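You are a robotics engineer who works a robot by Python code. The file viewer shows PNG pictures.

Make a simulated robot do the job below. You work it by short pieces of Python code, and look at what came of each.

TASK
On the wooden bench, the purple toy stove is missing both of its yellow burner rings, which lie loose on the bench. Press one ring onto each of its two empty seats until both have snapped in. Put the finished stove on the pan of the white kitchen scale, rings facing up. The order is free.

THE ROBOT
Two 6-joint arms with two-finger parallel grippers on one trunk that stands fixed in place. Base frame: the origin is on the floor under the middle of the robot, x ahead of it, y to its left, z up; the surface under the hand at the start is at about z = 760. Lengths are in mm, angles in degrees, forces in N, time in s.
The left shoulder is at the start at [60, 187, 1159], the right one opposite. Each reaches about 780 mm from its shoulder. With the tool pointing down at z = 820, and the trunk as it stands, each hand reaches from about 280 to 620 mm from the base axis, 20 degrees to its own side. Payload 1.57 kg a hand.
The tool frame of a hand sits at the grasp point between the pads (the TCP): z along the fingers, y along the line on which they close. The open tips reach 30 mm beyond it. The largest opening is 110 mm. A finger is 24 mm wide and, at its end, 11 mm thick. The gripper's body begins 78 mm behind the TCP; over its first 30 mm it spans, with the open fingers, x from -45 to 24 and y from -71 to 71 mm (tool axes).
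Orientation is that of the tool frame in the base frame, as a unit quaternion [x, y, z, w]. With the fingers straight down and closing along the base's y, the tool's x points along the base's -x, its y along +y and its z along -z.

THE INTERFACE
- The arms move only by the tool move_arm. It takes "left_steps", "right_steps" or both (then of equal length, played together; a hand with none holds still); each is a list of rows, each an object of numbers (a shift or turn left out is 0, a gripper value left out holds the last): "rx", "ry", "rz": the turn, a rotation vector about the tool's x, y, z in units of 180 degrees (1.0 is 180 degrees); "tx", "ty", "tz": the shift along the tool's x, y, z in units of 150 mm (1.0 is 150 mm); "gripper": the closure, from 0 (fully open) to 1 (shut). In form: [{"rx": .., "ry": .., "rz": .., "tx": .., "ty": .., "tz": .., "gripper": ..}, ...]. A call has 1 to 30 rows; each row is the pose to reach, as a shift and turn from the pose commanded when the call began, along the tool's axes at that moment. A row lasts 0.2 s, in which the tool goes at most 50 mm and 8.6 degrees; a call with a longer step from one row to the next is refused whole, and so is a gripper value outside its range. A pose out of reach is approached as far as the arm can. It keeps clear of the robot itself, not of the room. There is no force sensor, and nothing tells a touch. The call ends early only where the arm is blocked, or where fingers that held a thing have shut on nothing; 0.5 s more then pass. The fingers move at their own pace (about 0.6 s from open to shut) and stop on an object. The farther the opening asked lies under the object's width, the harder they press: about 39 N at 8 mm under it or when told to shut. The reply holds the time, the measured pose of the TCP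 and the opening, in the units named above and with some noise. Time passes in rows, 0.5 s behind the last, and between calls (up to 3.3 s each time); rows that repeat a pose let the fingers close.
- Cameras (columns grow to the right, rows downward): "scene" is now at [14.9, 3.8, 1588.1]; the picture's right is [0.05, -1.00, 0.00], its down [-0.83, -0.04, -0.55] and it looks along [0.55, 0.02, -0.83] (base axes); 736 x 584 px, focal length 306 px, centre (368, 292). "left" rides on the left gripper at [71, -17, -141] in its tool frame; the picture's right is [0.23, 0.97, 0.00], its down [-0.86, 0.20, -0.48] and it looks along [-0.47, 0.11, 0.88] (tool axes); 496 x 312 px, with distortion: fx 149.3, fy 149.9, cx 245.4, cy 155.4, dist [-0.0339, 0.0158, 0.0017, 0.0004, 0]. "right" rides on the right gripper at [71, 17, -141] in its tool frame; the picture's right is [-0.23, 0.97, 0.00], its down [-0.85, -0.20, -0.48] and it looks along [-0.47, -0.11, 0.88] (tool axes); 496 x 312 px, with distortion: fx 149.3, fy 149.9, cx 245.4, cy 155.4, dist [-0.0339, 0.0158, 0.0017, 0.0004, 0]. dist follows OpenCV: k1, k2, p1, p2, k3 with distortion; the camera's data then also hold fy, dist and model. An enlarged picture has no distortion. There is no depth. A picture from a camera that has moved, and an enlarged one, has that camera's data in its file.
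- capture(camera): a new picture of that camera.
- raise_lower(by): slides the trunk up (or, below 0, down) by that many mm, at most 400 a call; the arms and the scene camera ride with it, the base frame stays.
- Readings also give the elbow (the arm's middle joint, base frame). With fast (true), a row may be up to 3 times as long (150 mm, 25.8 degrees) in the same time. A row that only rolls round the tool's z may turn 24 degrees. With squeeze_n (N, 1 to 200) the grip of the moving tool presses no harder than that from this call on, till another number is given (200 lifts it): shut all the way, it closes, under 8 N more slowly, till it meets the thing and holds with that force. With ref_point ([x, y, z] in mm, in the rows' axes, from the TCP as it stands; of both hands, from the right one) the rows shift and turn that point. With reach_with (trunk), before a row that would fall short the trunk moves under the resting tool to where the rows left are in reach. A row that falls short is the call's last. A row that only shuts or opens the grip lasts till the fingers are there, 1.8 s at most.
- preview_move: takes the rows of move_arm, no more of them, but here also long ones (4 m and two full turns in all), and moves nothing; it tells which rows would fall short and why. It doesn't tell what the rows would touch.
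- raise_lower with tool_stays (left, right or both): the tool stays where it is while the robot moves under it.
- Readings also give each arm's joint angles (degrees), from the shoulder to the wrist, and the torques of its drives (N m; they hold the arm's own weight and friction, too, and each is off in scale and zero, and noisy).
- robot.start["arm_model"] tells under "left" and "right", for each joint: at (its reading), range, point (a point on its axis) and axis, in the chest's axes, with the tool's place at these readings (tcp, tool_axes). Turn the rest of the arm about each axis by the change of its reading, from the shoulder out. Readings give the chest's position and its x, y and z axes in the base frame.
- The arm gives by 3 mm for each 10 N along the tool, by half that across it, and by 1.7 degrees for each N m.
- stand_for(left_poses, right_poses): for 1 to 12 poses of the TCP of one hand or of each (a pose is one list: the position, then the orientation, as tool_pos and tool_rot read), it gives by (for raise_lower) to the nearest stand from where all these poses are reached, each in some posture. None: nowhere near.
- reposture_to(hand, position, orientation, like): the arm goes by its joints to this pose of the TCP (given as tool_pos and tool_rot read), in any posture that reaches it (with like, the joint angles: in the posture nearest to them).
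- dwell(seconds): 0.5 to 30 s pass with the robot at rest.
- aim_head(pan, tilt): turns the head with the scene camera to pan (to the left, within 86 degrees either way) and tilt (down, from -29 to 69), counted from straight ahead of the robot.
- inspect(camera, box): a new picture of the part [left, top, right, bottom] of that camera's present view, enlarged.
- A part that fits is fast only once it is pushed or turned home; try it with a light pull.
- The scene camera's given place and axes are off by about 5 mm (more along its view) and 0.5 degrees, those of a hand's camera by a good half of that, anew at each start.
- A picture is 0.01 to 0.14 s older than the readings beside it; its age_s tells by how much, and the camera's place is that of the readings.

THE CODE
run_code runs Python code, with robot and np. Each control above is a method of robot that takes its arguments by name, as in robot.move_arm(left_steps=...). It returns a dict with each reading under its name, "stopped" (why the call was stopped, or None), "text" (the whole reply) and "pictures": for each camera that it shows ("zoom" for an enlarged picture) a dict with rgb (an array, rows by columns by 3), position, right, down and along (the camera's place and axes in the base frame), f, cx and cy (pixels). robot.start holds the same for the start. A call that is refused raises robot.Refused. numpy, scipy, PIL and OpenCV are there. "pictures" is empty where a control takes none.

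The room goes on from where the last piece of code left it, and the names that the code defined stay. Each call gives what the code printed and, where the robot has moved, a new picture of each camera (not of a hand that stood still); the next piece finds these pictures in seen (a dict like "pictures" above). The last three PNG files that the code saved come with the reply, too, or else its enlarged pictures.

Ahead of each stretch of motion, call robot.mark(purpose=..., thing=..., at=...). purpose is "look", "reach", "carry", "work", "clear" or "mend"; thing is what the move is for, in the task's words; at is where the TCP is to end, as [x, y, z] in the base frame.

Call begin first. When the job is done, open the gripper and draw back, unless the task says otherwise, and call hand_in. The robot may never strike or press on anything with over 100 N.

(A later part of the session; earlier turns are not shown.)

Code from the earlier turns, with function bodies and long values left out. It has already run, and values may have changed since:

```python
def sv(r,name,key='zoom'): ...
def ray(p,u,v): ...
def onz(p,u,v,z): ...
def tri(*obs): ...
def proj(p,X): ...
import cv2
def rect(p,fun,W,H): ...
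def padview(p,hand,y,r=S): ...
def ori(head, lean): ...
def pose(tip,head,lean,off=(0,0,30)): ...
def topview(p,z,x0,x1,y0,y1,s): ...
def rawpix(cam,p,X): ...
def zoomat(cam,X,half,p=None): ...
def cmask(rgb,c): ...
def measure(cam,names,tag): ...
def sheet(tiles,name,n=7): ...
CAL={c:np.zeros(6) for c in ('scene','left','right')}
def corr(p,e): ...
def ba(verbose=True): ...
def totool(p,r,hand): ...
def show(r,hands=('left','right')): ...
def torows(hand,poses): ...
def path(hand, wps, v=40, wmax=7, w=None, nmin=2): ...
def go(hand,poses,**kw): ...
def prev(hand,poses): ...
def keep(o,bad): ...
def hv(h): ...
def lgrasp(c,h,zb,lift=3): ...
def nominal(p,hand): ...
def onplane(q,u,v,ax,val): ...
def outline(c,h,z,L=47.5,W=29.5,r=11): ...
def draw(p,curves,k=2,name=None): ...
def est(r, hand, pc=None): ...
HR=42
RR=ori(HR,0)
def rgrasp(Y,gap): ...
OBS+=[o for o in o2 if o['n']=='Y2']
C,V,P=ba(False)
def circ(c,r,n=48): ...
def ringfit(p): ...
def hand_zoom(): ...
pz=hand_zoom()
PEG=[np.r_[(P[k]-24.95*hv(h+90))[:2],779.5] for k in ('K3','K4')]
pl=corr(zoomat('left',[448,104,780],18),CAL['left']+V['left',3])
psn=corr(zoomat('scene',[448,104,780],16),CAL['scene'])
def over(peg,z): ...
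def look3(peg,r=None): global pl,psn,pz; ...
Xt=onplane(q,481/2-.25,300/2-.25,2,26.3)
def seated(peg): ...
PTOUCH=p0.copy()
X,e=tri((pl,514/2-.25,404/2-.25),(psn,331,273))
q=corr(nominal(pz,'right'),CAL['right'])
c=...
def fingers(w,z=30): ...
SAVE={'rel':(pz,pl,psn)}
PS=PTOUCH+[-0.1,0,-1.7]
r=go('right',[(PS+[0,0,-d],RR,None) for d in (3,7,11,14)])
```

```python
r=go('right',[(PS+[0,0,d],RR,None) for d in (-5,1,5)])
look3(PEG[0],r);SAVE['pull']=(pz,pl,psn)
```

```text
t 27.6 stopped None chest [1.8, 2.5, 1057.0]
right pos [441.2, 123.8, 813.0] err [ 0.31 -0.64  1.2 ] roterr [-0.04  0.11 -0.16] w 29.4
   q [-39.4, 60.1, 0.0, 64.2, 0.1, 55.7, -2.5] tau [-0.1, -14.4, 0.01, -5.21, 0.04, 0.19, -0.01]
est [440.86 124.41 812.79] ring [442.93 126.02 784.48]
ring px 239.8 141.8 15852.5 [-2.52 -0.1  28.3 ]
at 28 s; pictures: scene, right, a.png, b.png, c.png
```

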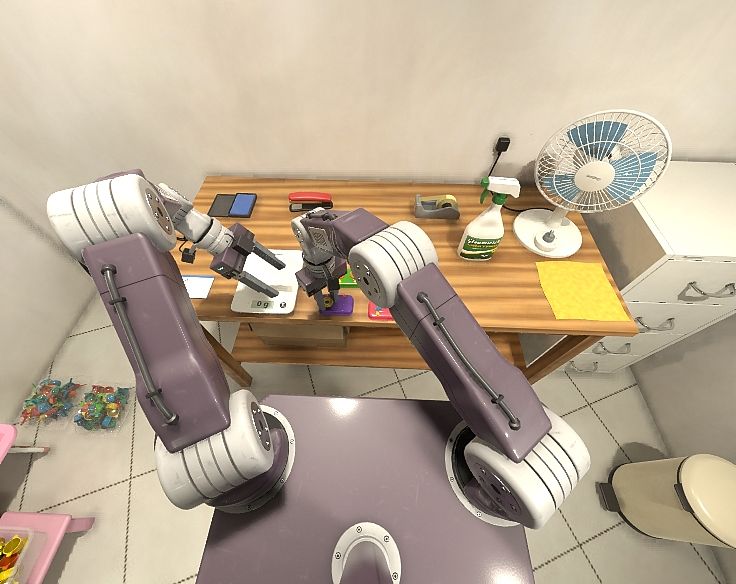

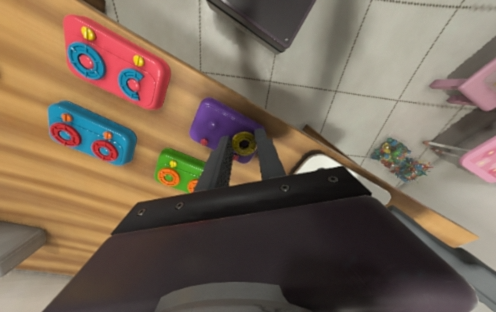

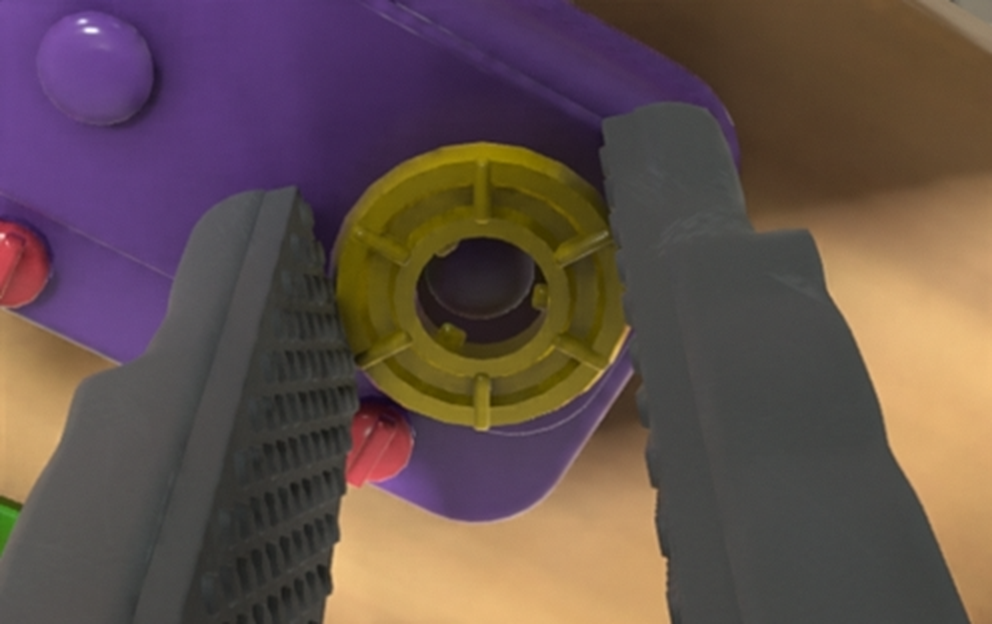

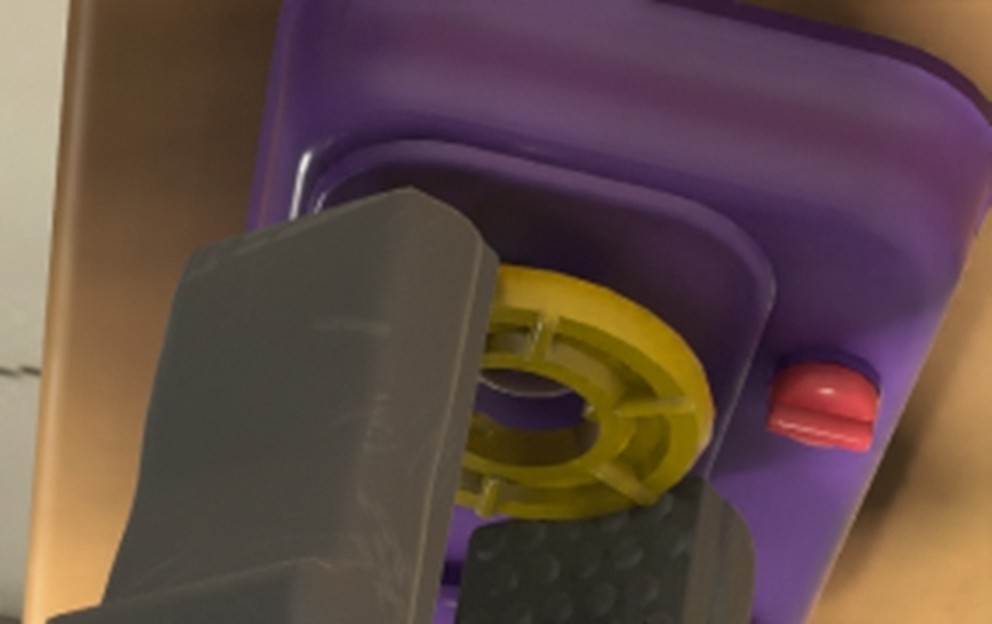

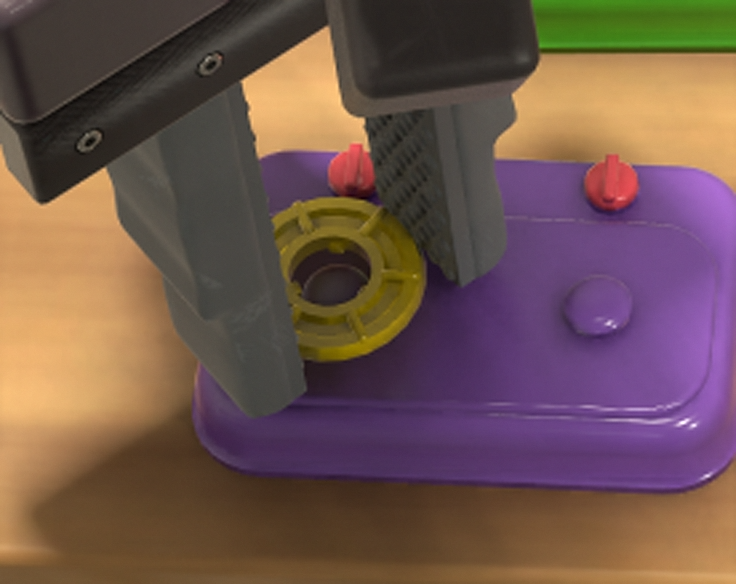

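```python
def up(p,k): return cv2.resize(p['rgb'],None,fx=k,fy=k,interpolation=cv2.INTER_CUBIC)
def track(pa,pb,u,v,hw,hh,k):
    A=up(pa,k*2).astype(np.float32);B=up(pb,k*2).astype(np.float32)
    u,v,hw,hh=2*u,2*v,2*hw,2*hh
    T=A[v-hh:v+hh,u-hw:u+hw];x0=max(0,u-hw-100);y0=max(0,v-hh-220)
    m=cv2.matchTemplate(B[y0:v+hh+220,x0:u+hw+100],T,cv2.TM_CCOEFF_NORMED);_,s,_,l=cv2.minMaxLoc(m)
    return (l[0]+x0+hw)/2/k,(l[1]+y0+hh)/2/k,s
ref=SAVE['press']
feat={'knob':((820,400,62,50),(606,195,32,32)),'ring':((620,350,85,85),(350,305,55,65)),'finger':((400,150,90,45),(262,420,48,30))}
base={}
for st in ('rel','grip','press','pull'):
    out={}
    for n,(a,b) in feat.items():
        if st=='rel' and n=='finger': continue
        l=track(ref[1],SAVE[st][1],*a,2);s=track(ref[2],SAVE[st][2],*b,1)
        out[n]=(np.array(l),np.array(s))
    for n in out:
        if n=='knob': continue
        l=out[n][0][:2]-out['knob'][0][:2]+np.array(feat['knob'][0][:2])/2;s=out[n][1][:2]-out['knob'][1][:2]+feat['knob'][1][:2]
        X1,_=tri((ref[1],*l),(ref[2],*s));X0,_=tri((ref[1],*(np.array(feat[n][0][:2])/2)),(ref[2],*feat[n][1][:2]))
        print(st,n,X1-X0,out[n][0][2].round(2),out[n][1][2].round(2))
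sheet([up(SAVE[s][1],1.5) for s in ('rel','grip','press','pull')],'sheet.png',2)
sheet([up(SAVE[s][0],1.5) for s in ('rel','grip','press','pull')],'sheet2.png',2)
```

```text
rel ring [-0.29 -0.28  0.69] 0.95 0.92
grip ring [-0.38 -0.23  0.96] 0.95 0.96
grip finger [-0.36 -0.27  1.06] 0.82 0.97
press ring [0. 0. 0.] 1.0 1.0
press finger [0. 0. 0.] 1.0 1.0
pull ring [-0.3   0.18  6.41] 0.88 0.84
pull finger [-0.17  0.15  6.3 ] 0.51 0.8
at 28 s; pictures: sheet.png, sheet2.png
```

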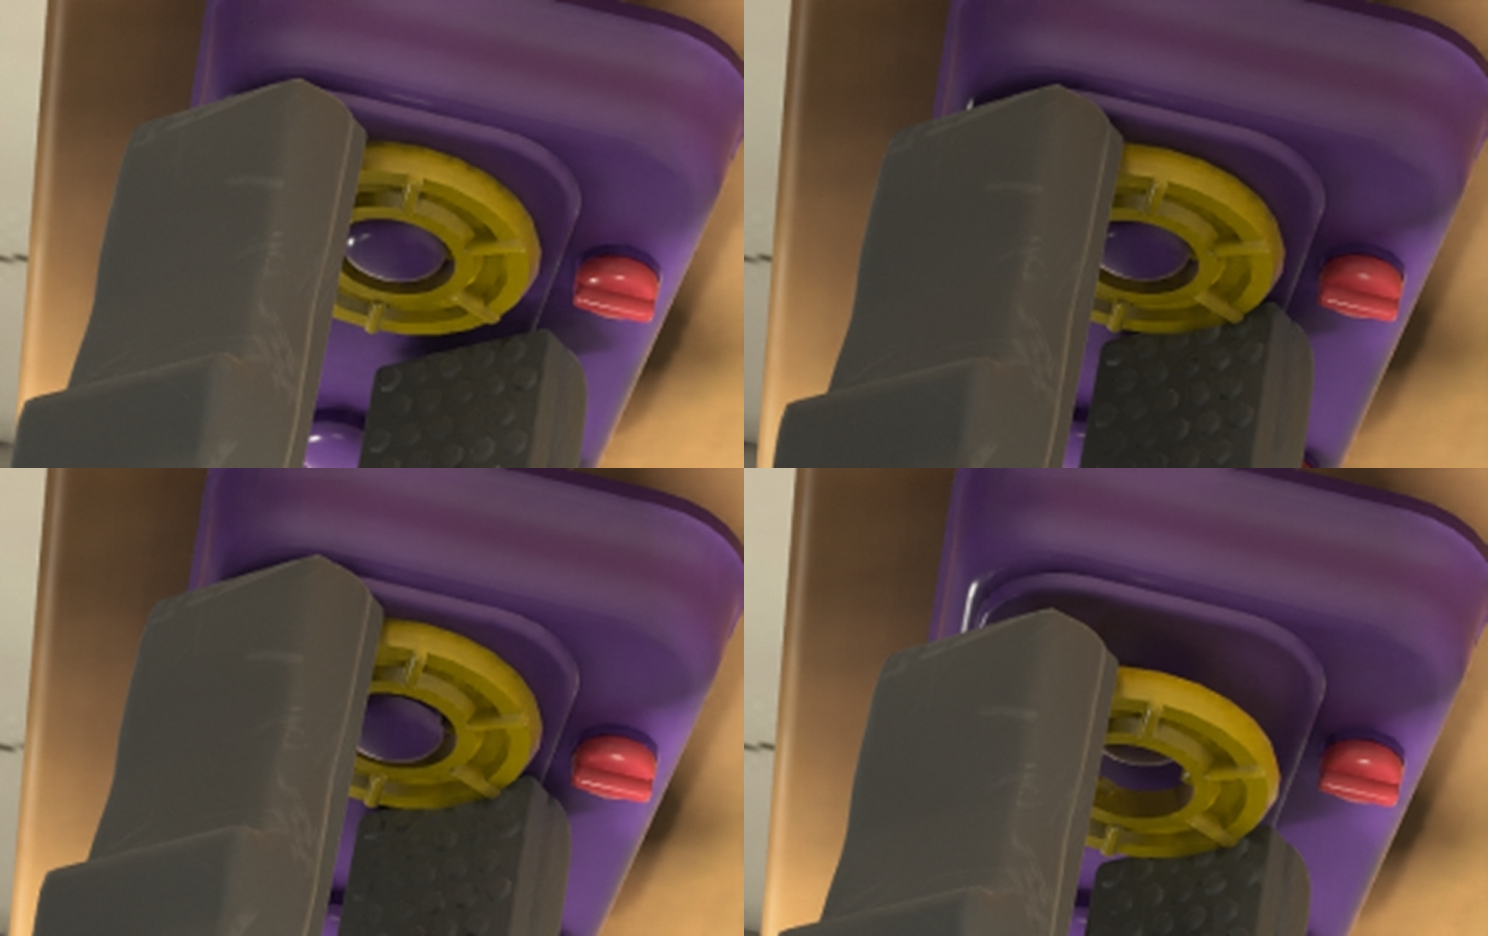

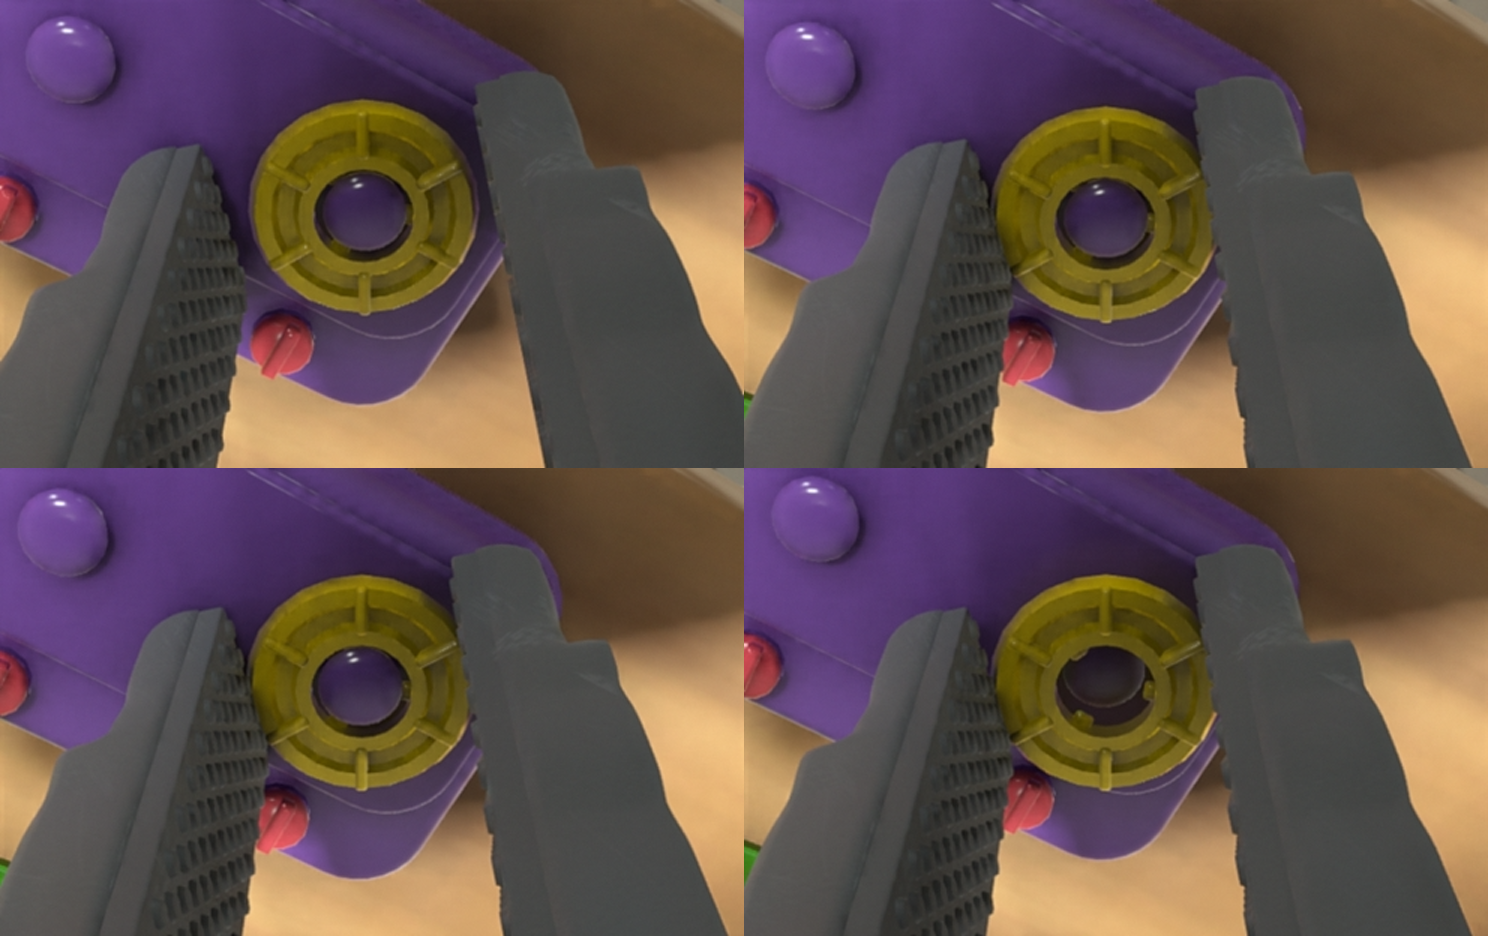

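```python
PT=np.r_[(PS+1.5*hv(HR))[:2],810.1]
robot.mark(purpose='work',thing='yellow burner ring',at=[float(x) for x in PT])
U=np.array([0,0,1.])
ps=[(PS+U*d,RR,None) for d in (15,22,15,6,2,0.3)]+[(PS+U*.3,RR,36),(PS+U*4,RR,None),(PT+U*3.5,RR,None),(PT+U*3.5,RR,14)]
r=go('right',ps)
look3(PEG[0],r);SAVE['top']=(pz,pl,psn)
```

```text
t 30.4 stopped None chest [1.9, 2.5, 1057.2]
right pos [442.1, 126.3, 816.7] err [0.09 0.86 3.1 ] roterr [-0.32 -0.12 -0.06] w 13.6
   q [-39.6, 60.0, 0.0, 63.9, -0.3, 56.0, -2.1] tau [-0.26, -15.02, 0.24, -5.32, 0.05, 0.22, -0.01]
est [441.32 126.53 816.36] ring [443.53 128.08 788.06]
ring px 224.9 83.8 5012.0 [10.44 -0.11 28.3 ]
at 30 s; pictures: scene, right, a.png, b.png, c.png
```

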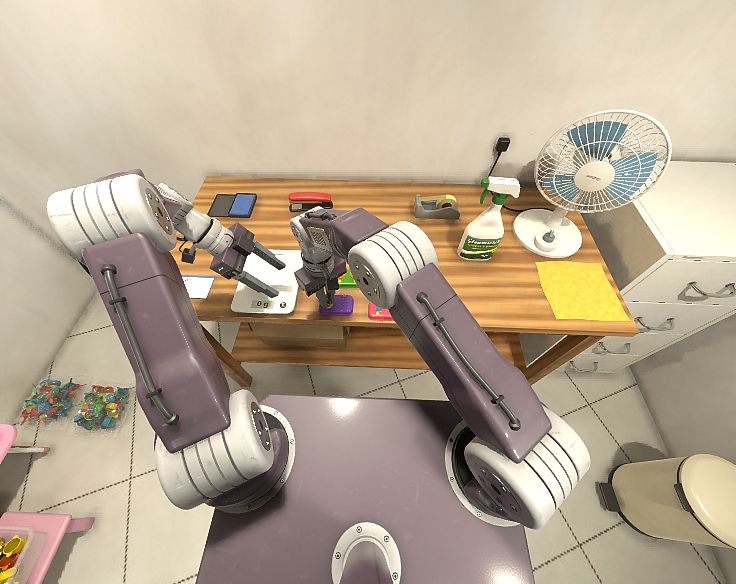

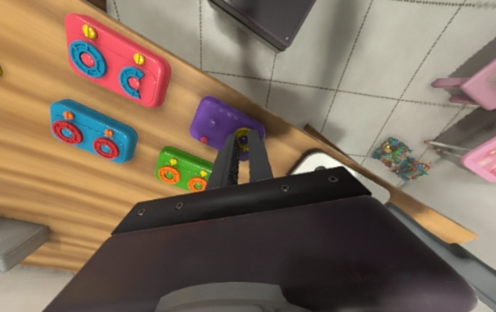

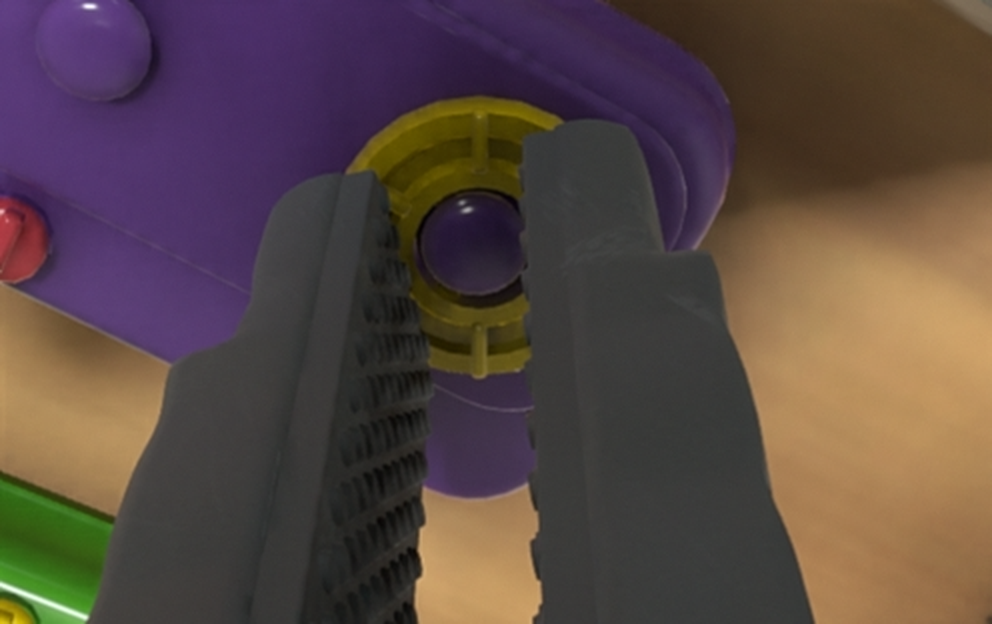

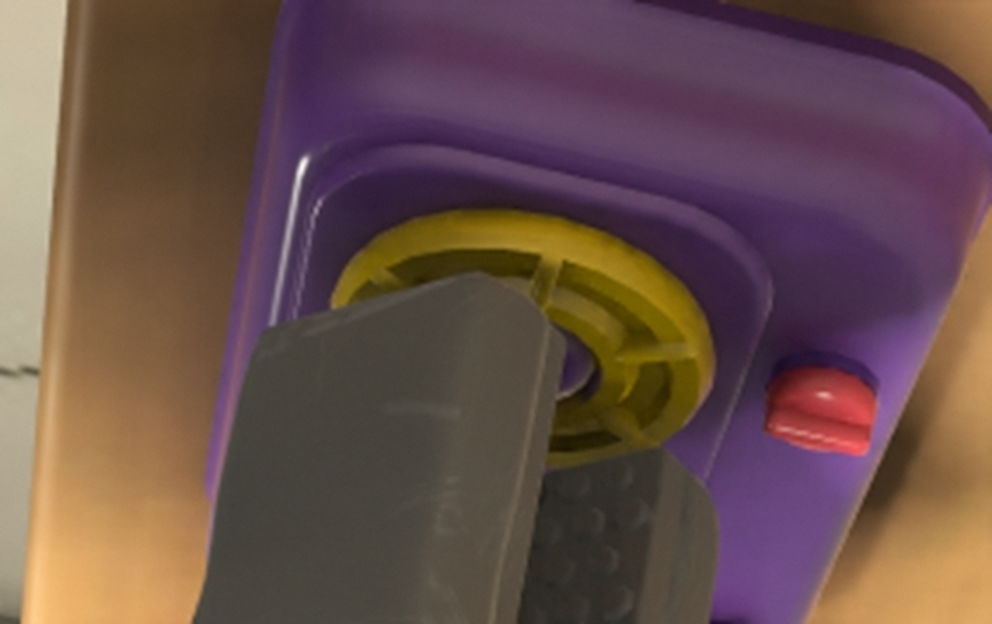

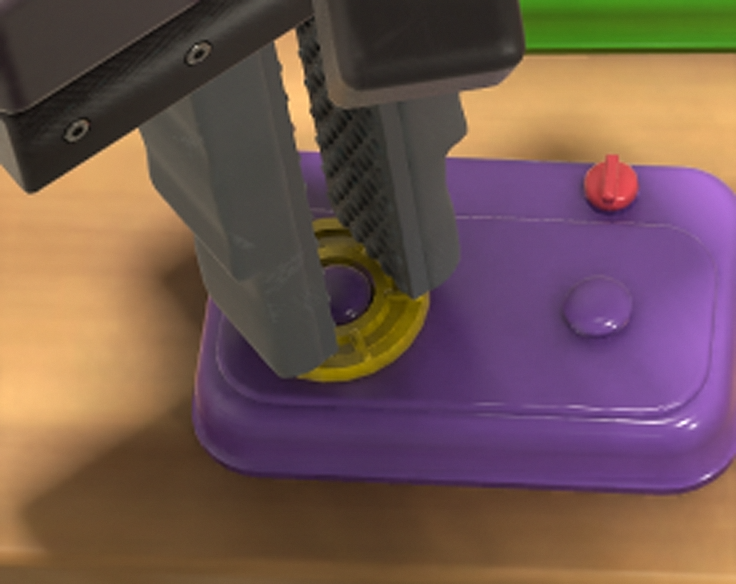

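```python
PT=PT-0.4*hv(HR)
r=go('right',[(PT+U*d,RR,None) for d in (0,-4,-9,-13,-16.5)])
look3(PEG[0],r);SAVE['toppress']=(pz,pl,psn)
```

```text
t 31.7 stopped None chest [-2.6, 0.3, 1057.7]
right pos [440.5, 126.8, 809.9] err [-1.21  1.63 16.3 ] roterr [ 0.21 -0.53 -0.16] w 13.6
   q [-39.4, 61.3, 0.0, 63.0, -0.1, 55.3, -2.4] tau [-0.91, 2.36, 0.26, 1.44, 0.34, -0.58, 0.01]
est [440.52 126.13 810.48] ring [442.9  127.89 782.21]
ring px 225.4 91.7 3840.0 [ 8.79 -0.41 28.3 ]
at 32 s; pictures: scene, right, a.png, b.png, c.png
```

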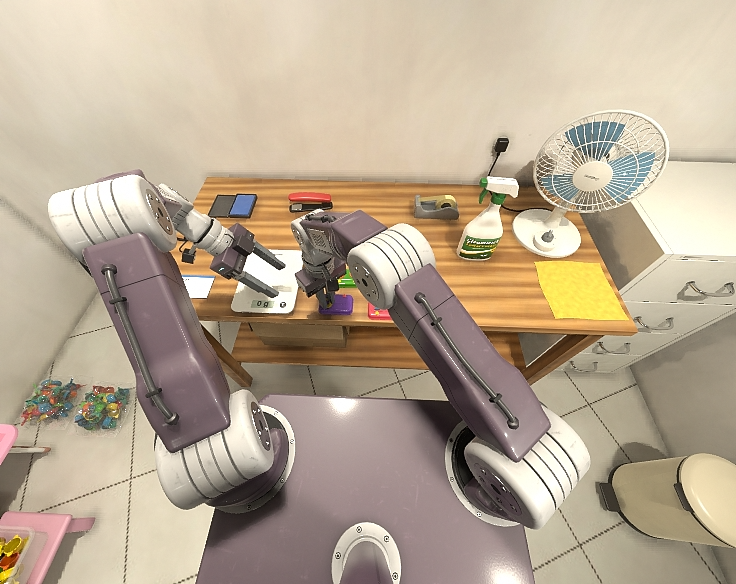

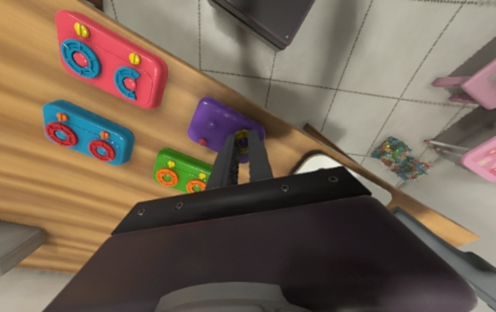

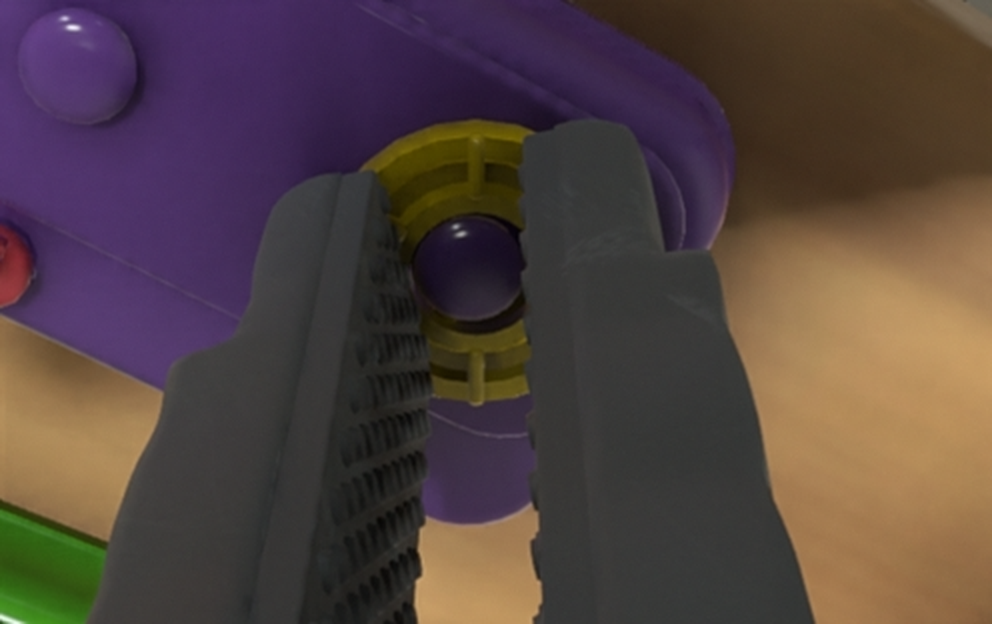

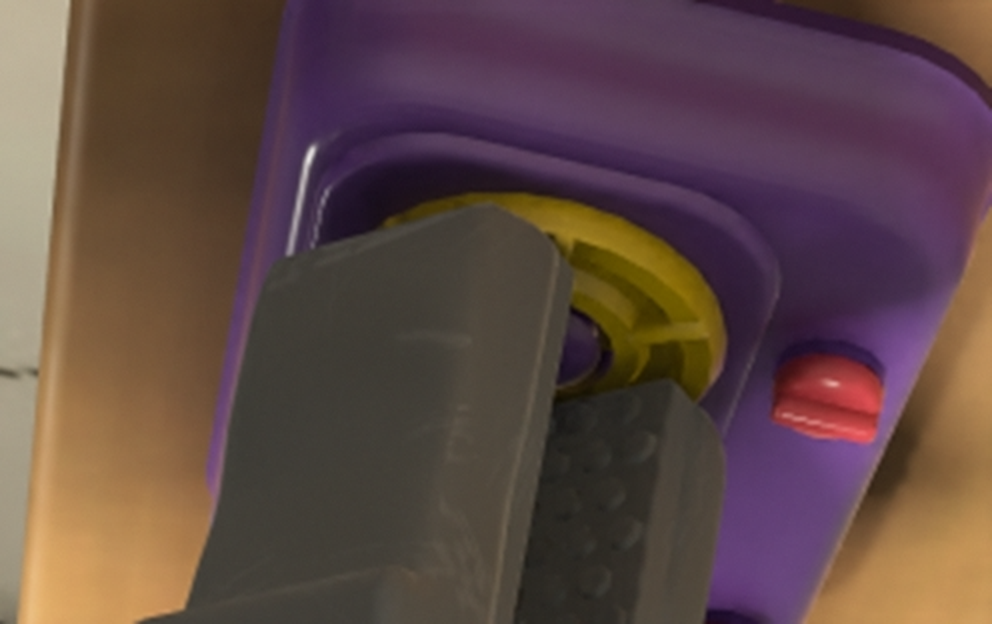

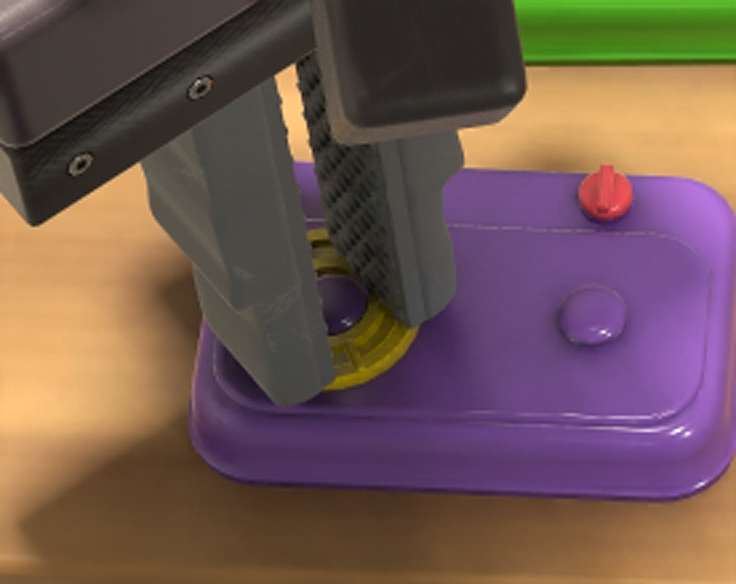

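```python
r=go('right',[(PT+U*-7,RR,None),(PT+U*2.5,RR,None),(PT+U*2.5,RR,36),(PS+U*1,RR,None),(PS+U*-0.5,RR,None)])
look3(PEG[0],r);SAVE['after']=(pz,pl,psn)
def cmp(ref,cur,feat,names=('ring',)):
    out={}
    for n in ('knob',)+tuple(names):
        a,b=feat[n];out[n]=(np.array(track(ref[1],cur[1],*a,2)),np.array(track(ref[2],cur[2],*b,1)))
    for n in names:
        l=out[n][0][:2]-out['knob'][0][:2]+np.array(feat['knob'][0][:2])/2;s=out[n][1][:2]-out['knob'][1][:2]+feat['knob'][1][:2]
        X1,_=tri((ref[1],*l),(ref[2],*s));X0,_=tri((ref[1],*(np.array(feat[n][0][:2])/2)),(ref[2],*feat[n][1][:2]))
        print(n,X1-X0,out[n][0][2].round(2),out[n][1][2].round(2))
for s in ('rel','after'): cmp(ref,SAVE[s],feat)
```

```text
t 33.3 stopped None chest [2.7, 2.0, 1057.7]
right pos [440.8, 124.2, 806.9] err [-0.09 -0.24  0.6 ] roterr [-0.07 -0.15 -0.06] w 35.5
   q [-39.5, 60.5, 0.0, 64.9, -0.1, 54.4, -2.4] tau [0.11, -15.0, -0.12, -4.91, 0.02, 0.01, -0.03]
est [439.7  125.36 807.12] ring [441.87 127.   778.82]
ring px 238.7 146.2 15920.5 [-3.42 -0.54 28.3 ]
ring [-0.29 -0.28  0.69] 0.95 0.92
ring [-0.16  0.25  0.64] 0.96 0.92
at 33 s; pictures: scene, right, a.png, b.png, c.png
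```

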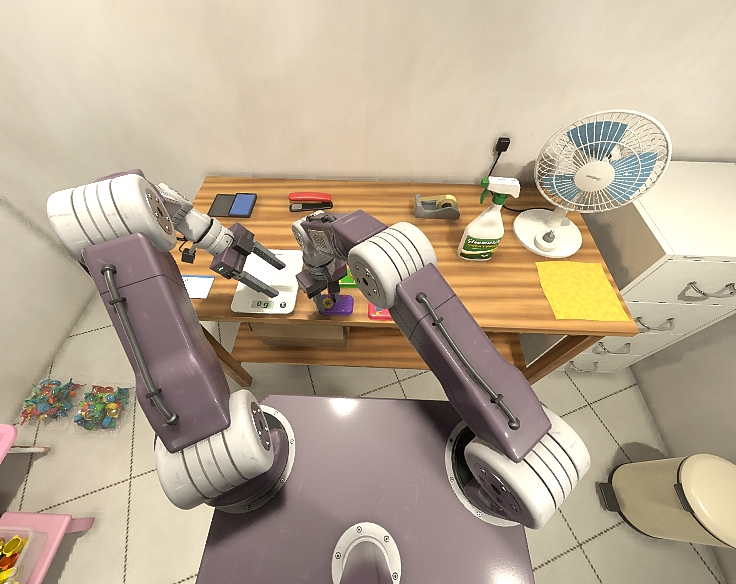

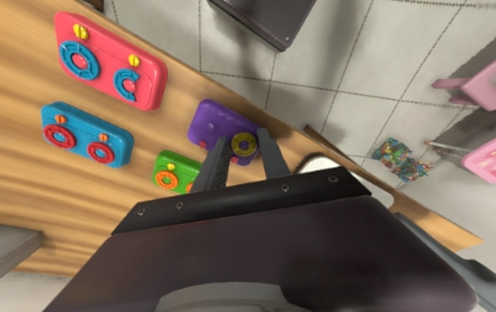

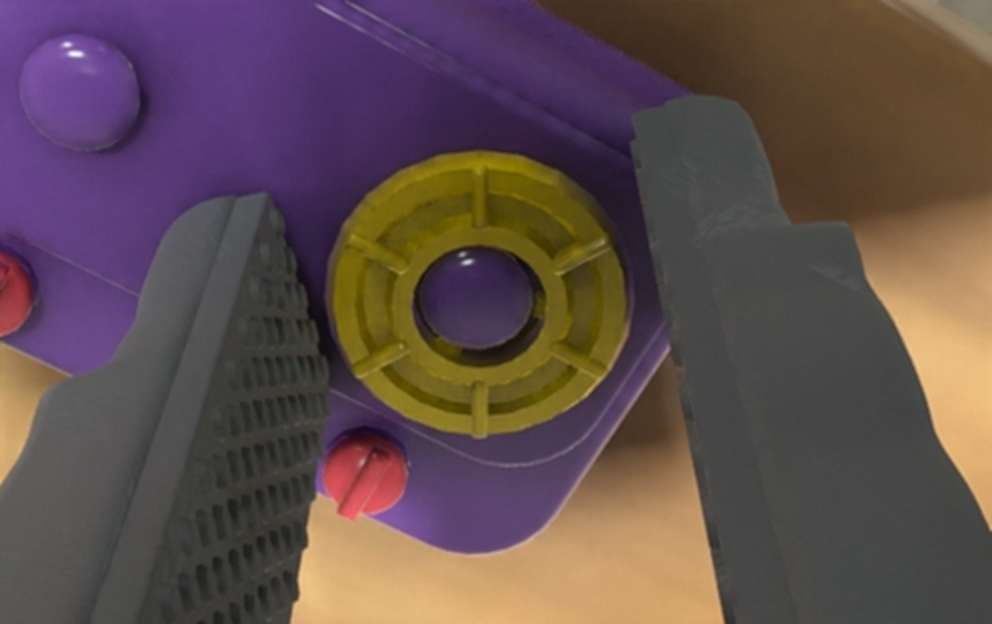

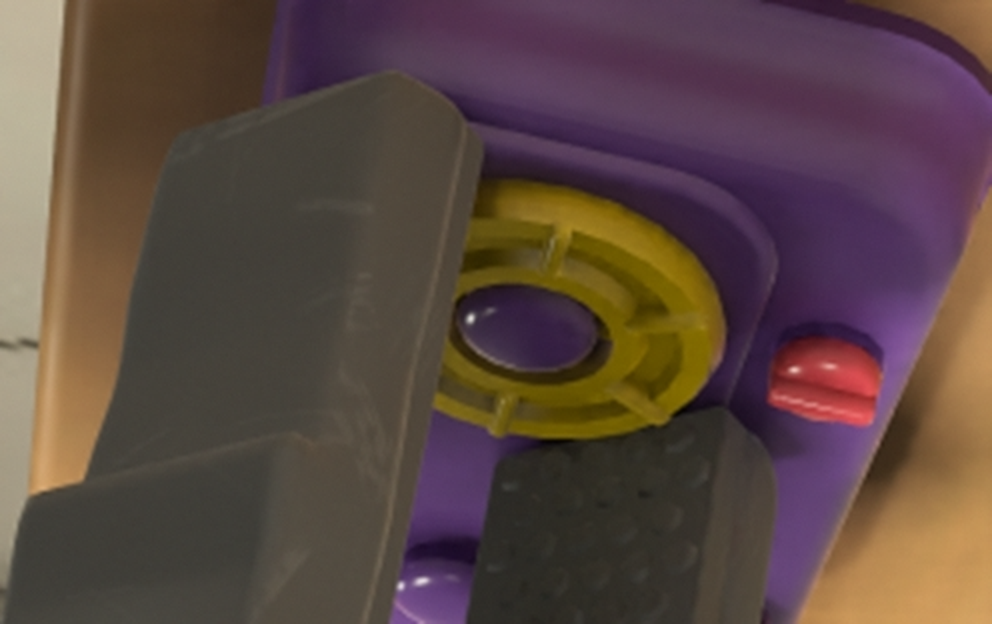

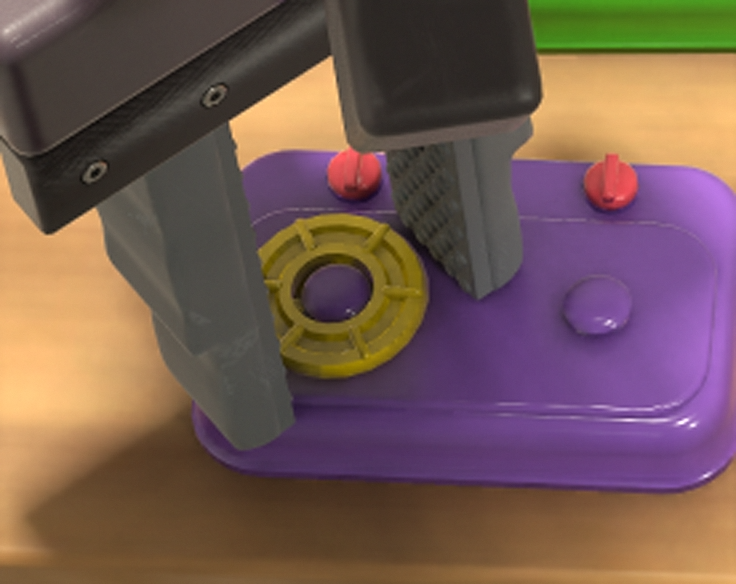

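```python
PS2=PS+[0.3,-0.3,0]
r=go('right',[(PS2+U*0.3,RR,None),(PS2+U*0.3,RR,24),(PS2+U*2.5,RR,None),(PS2+U*5,RR,None)])
look3(PEG[0],r);SAVE['pull2']=(pz,pl,psn)
cmp(ref,SAVE['pull2'],feat,('ring','finger'))
```

```text
t 34.8 stopped None chest [2.8, 2.0, 1057.7]
right pos [440.9, 123.3, 813.6] err [-0.29 -0.84  1.8 ] roterr [-0.11 -0.04 -0.06] w 29.6
   q [-39.4, 59.9, 0.0, 64.7, -0.1, 55.4, -2.4] tau [-0.14, -14.8, 0.1, -4.8, 0.05, 0.16, 0.01]
est [440.31 124.03 813.63] ring [442.47 125.63 785.32]
ring px 240.4 143.4 15655.5 [-2.89 -0.05 28.3 ]
ring [-0.24 -0.09  5.83] 0.89 0.84
finger [-0.28 -0.5   5.92] 0.46 0.82
at 35 s; pictures: scene, right, a.png, b.png, c.png
```

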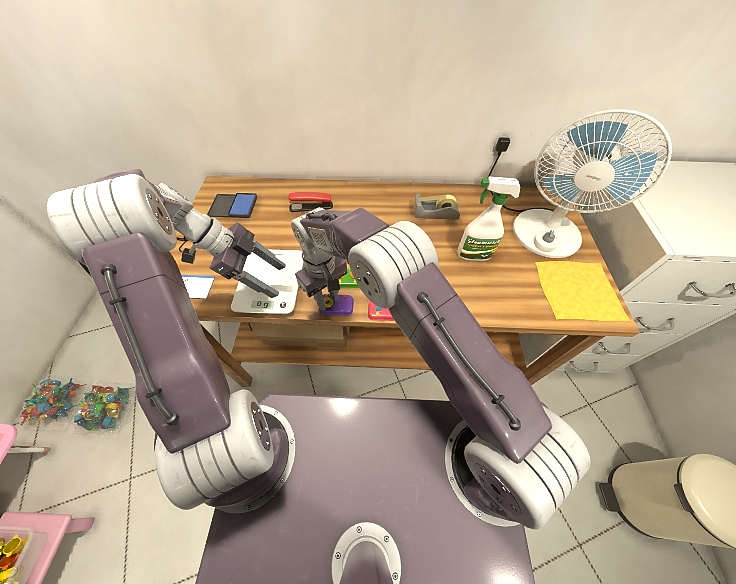

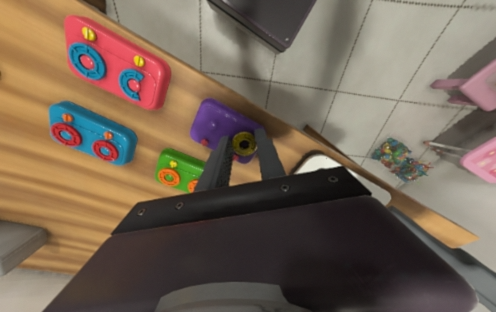

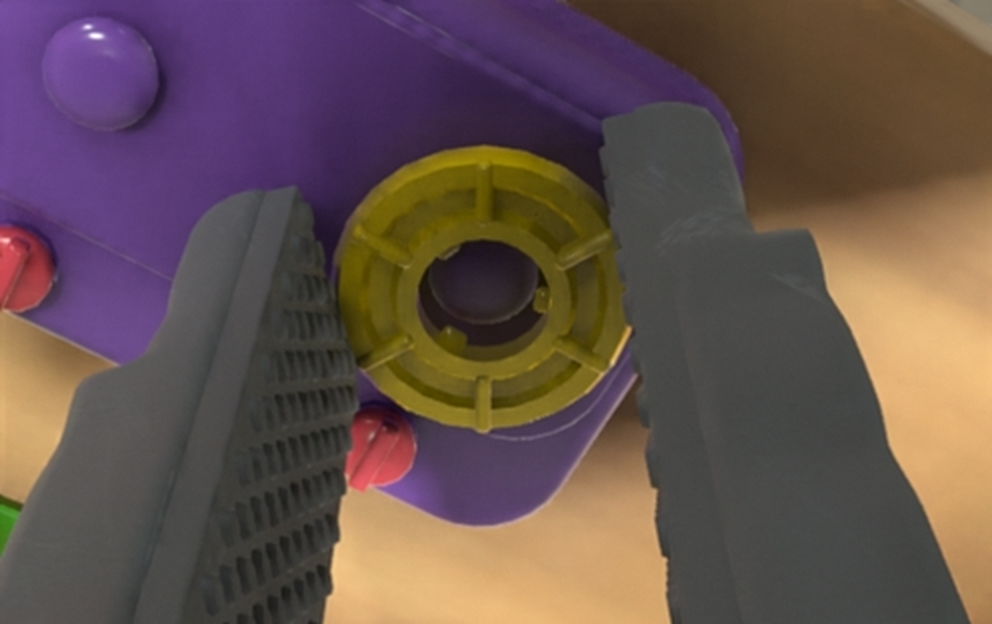

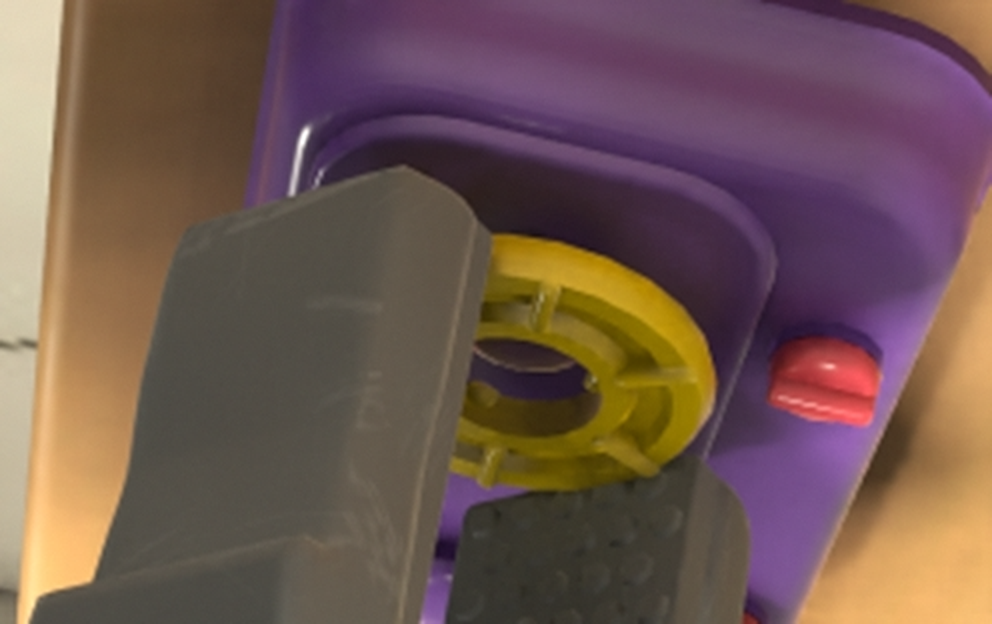

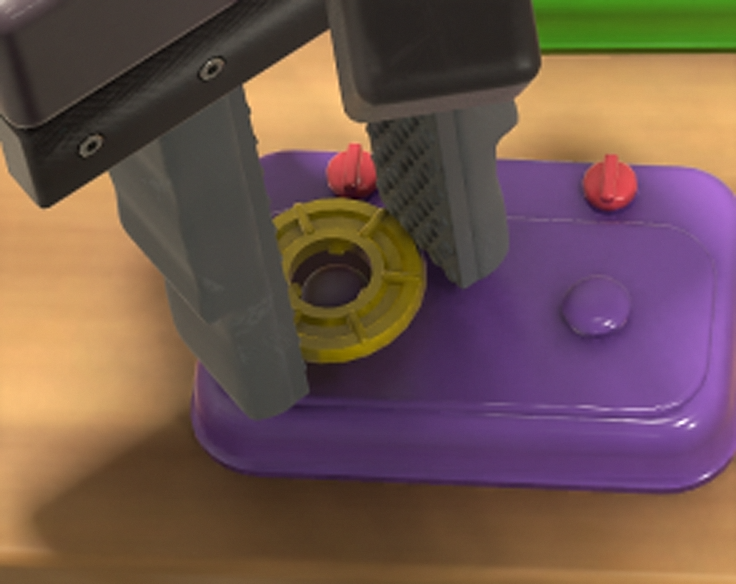

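```python
tiles=[]
def tile(cam,X,half=None,h=22,s=10,g=0.7):
    p=corr(zoomat(cam,X,half or (12 if cam=='scene' else 20)),CAL[cam])
    im=topview(p,X[2],X[0]-h,X[0]+h,X[1]-h,X[1]+h,s)
    return (255*(im/255.)**g).astype(np.uint8)
B1=P['B2']+P['kp1']-P['kp2']
for cam,X in (('right',B1),('right',P['B2']),('right',P['R1']),('right',P['R2']),('right',P['O2']),('right',PEG[1]),('right',PEG[0]+[0,0,5]),('scene',PEG[1])):
    tiles.append(tile(cam,X))
for o in OBS:
    if (o['n'],o['cam'],o['tag']) in (('O1','left',2),('O2','left',2),('Y2','right',4),('O1','scene',3)):
        X=P[o['n']];tiles.append((255*(topview(corr(o['p'],CAL[o['cam']]),X[2],X[0]-22,X[0]+22,X[1]-22,X[1]+22,10)/255.)**.7).astype(np.uint8))
sheet(tiles,'sheet.png',4)
```

```text
Traceback (most recent call last):
  File "code36", line 13, in <module>
    sheet(tiles,'sheet.png',4)
    ~~~~~^^^^^^^^^^^^^^^^^^^^^
  File "code7", line 61, in sheet
    Image.fromarray(np.vstack([np.hstack(tiles[i:i+n]) for i in range(0,len(tiles),n)])).save(name)
                    ~~~~~~~~~^^^^^^^^^^^^^^^^^^^^^^^^^^^^^^^^^^^^^^^^^^^^^^^^^^^^^^^^^^
ValueError: all the input array dimensions except for the concatenation axis must match exactly, but along dimension 1, the array at index 0 has size 1759 and the array at index 1 has size 1760
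at 35 s; pictures: 448_zoom.png, 450_zoom.png, 452_zoom.png
```

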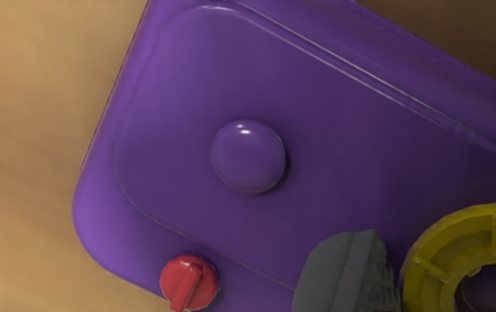

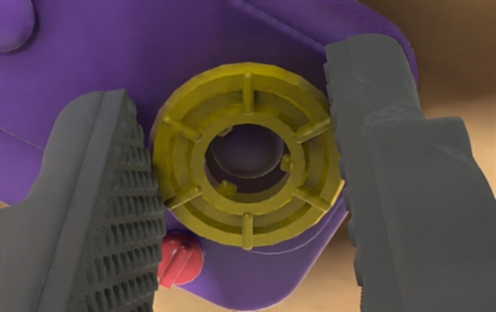

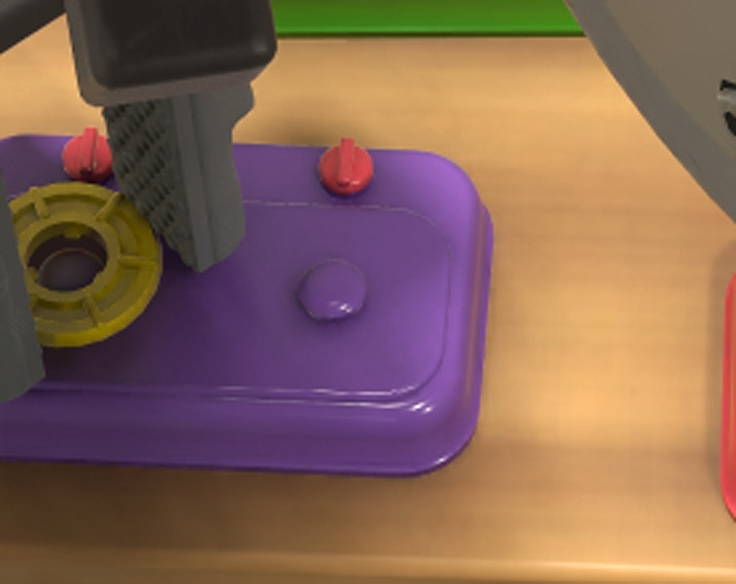

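```python
sheet([cv2.resize(t,(440,440)) for t in tiles],'sheet.png',4)
```

```text
at 35 s; pictures: sheet.png
```

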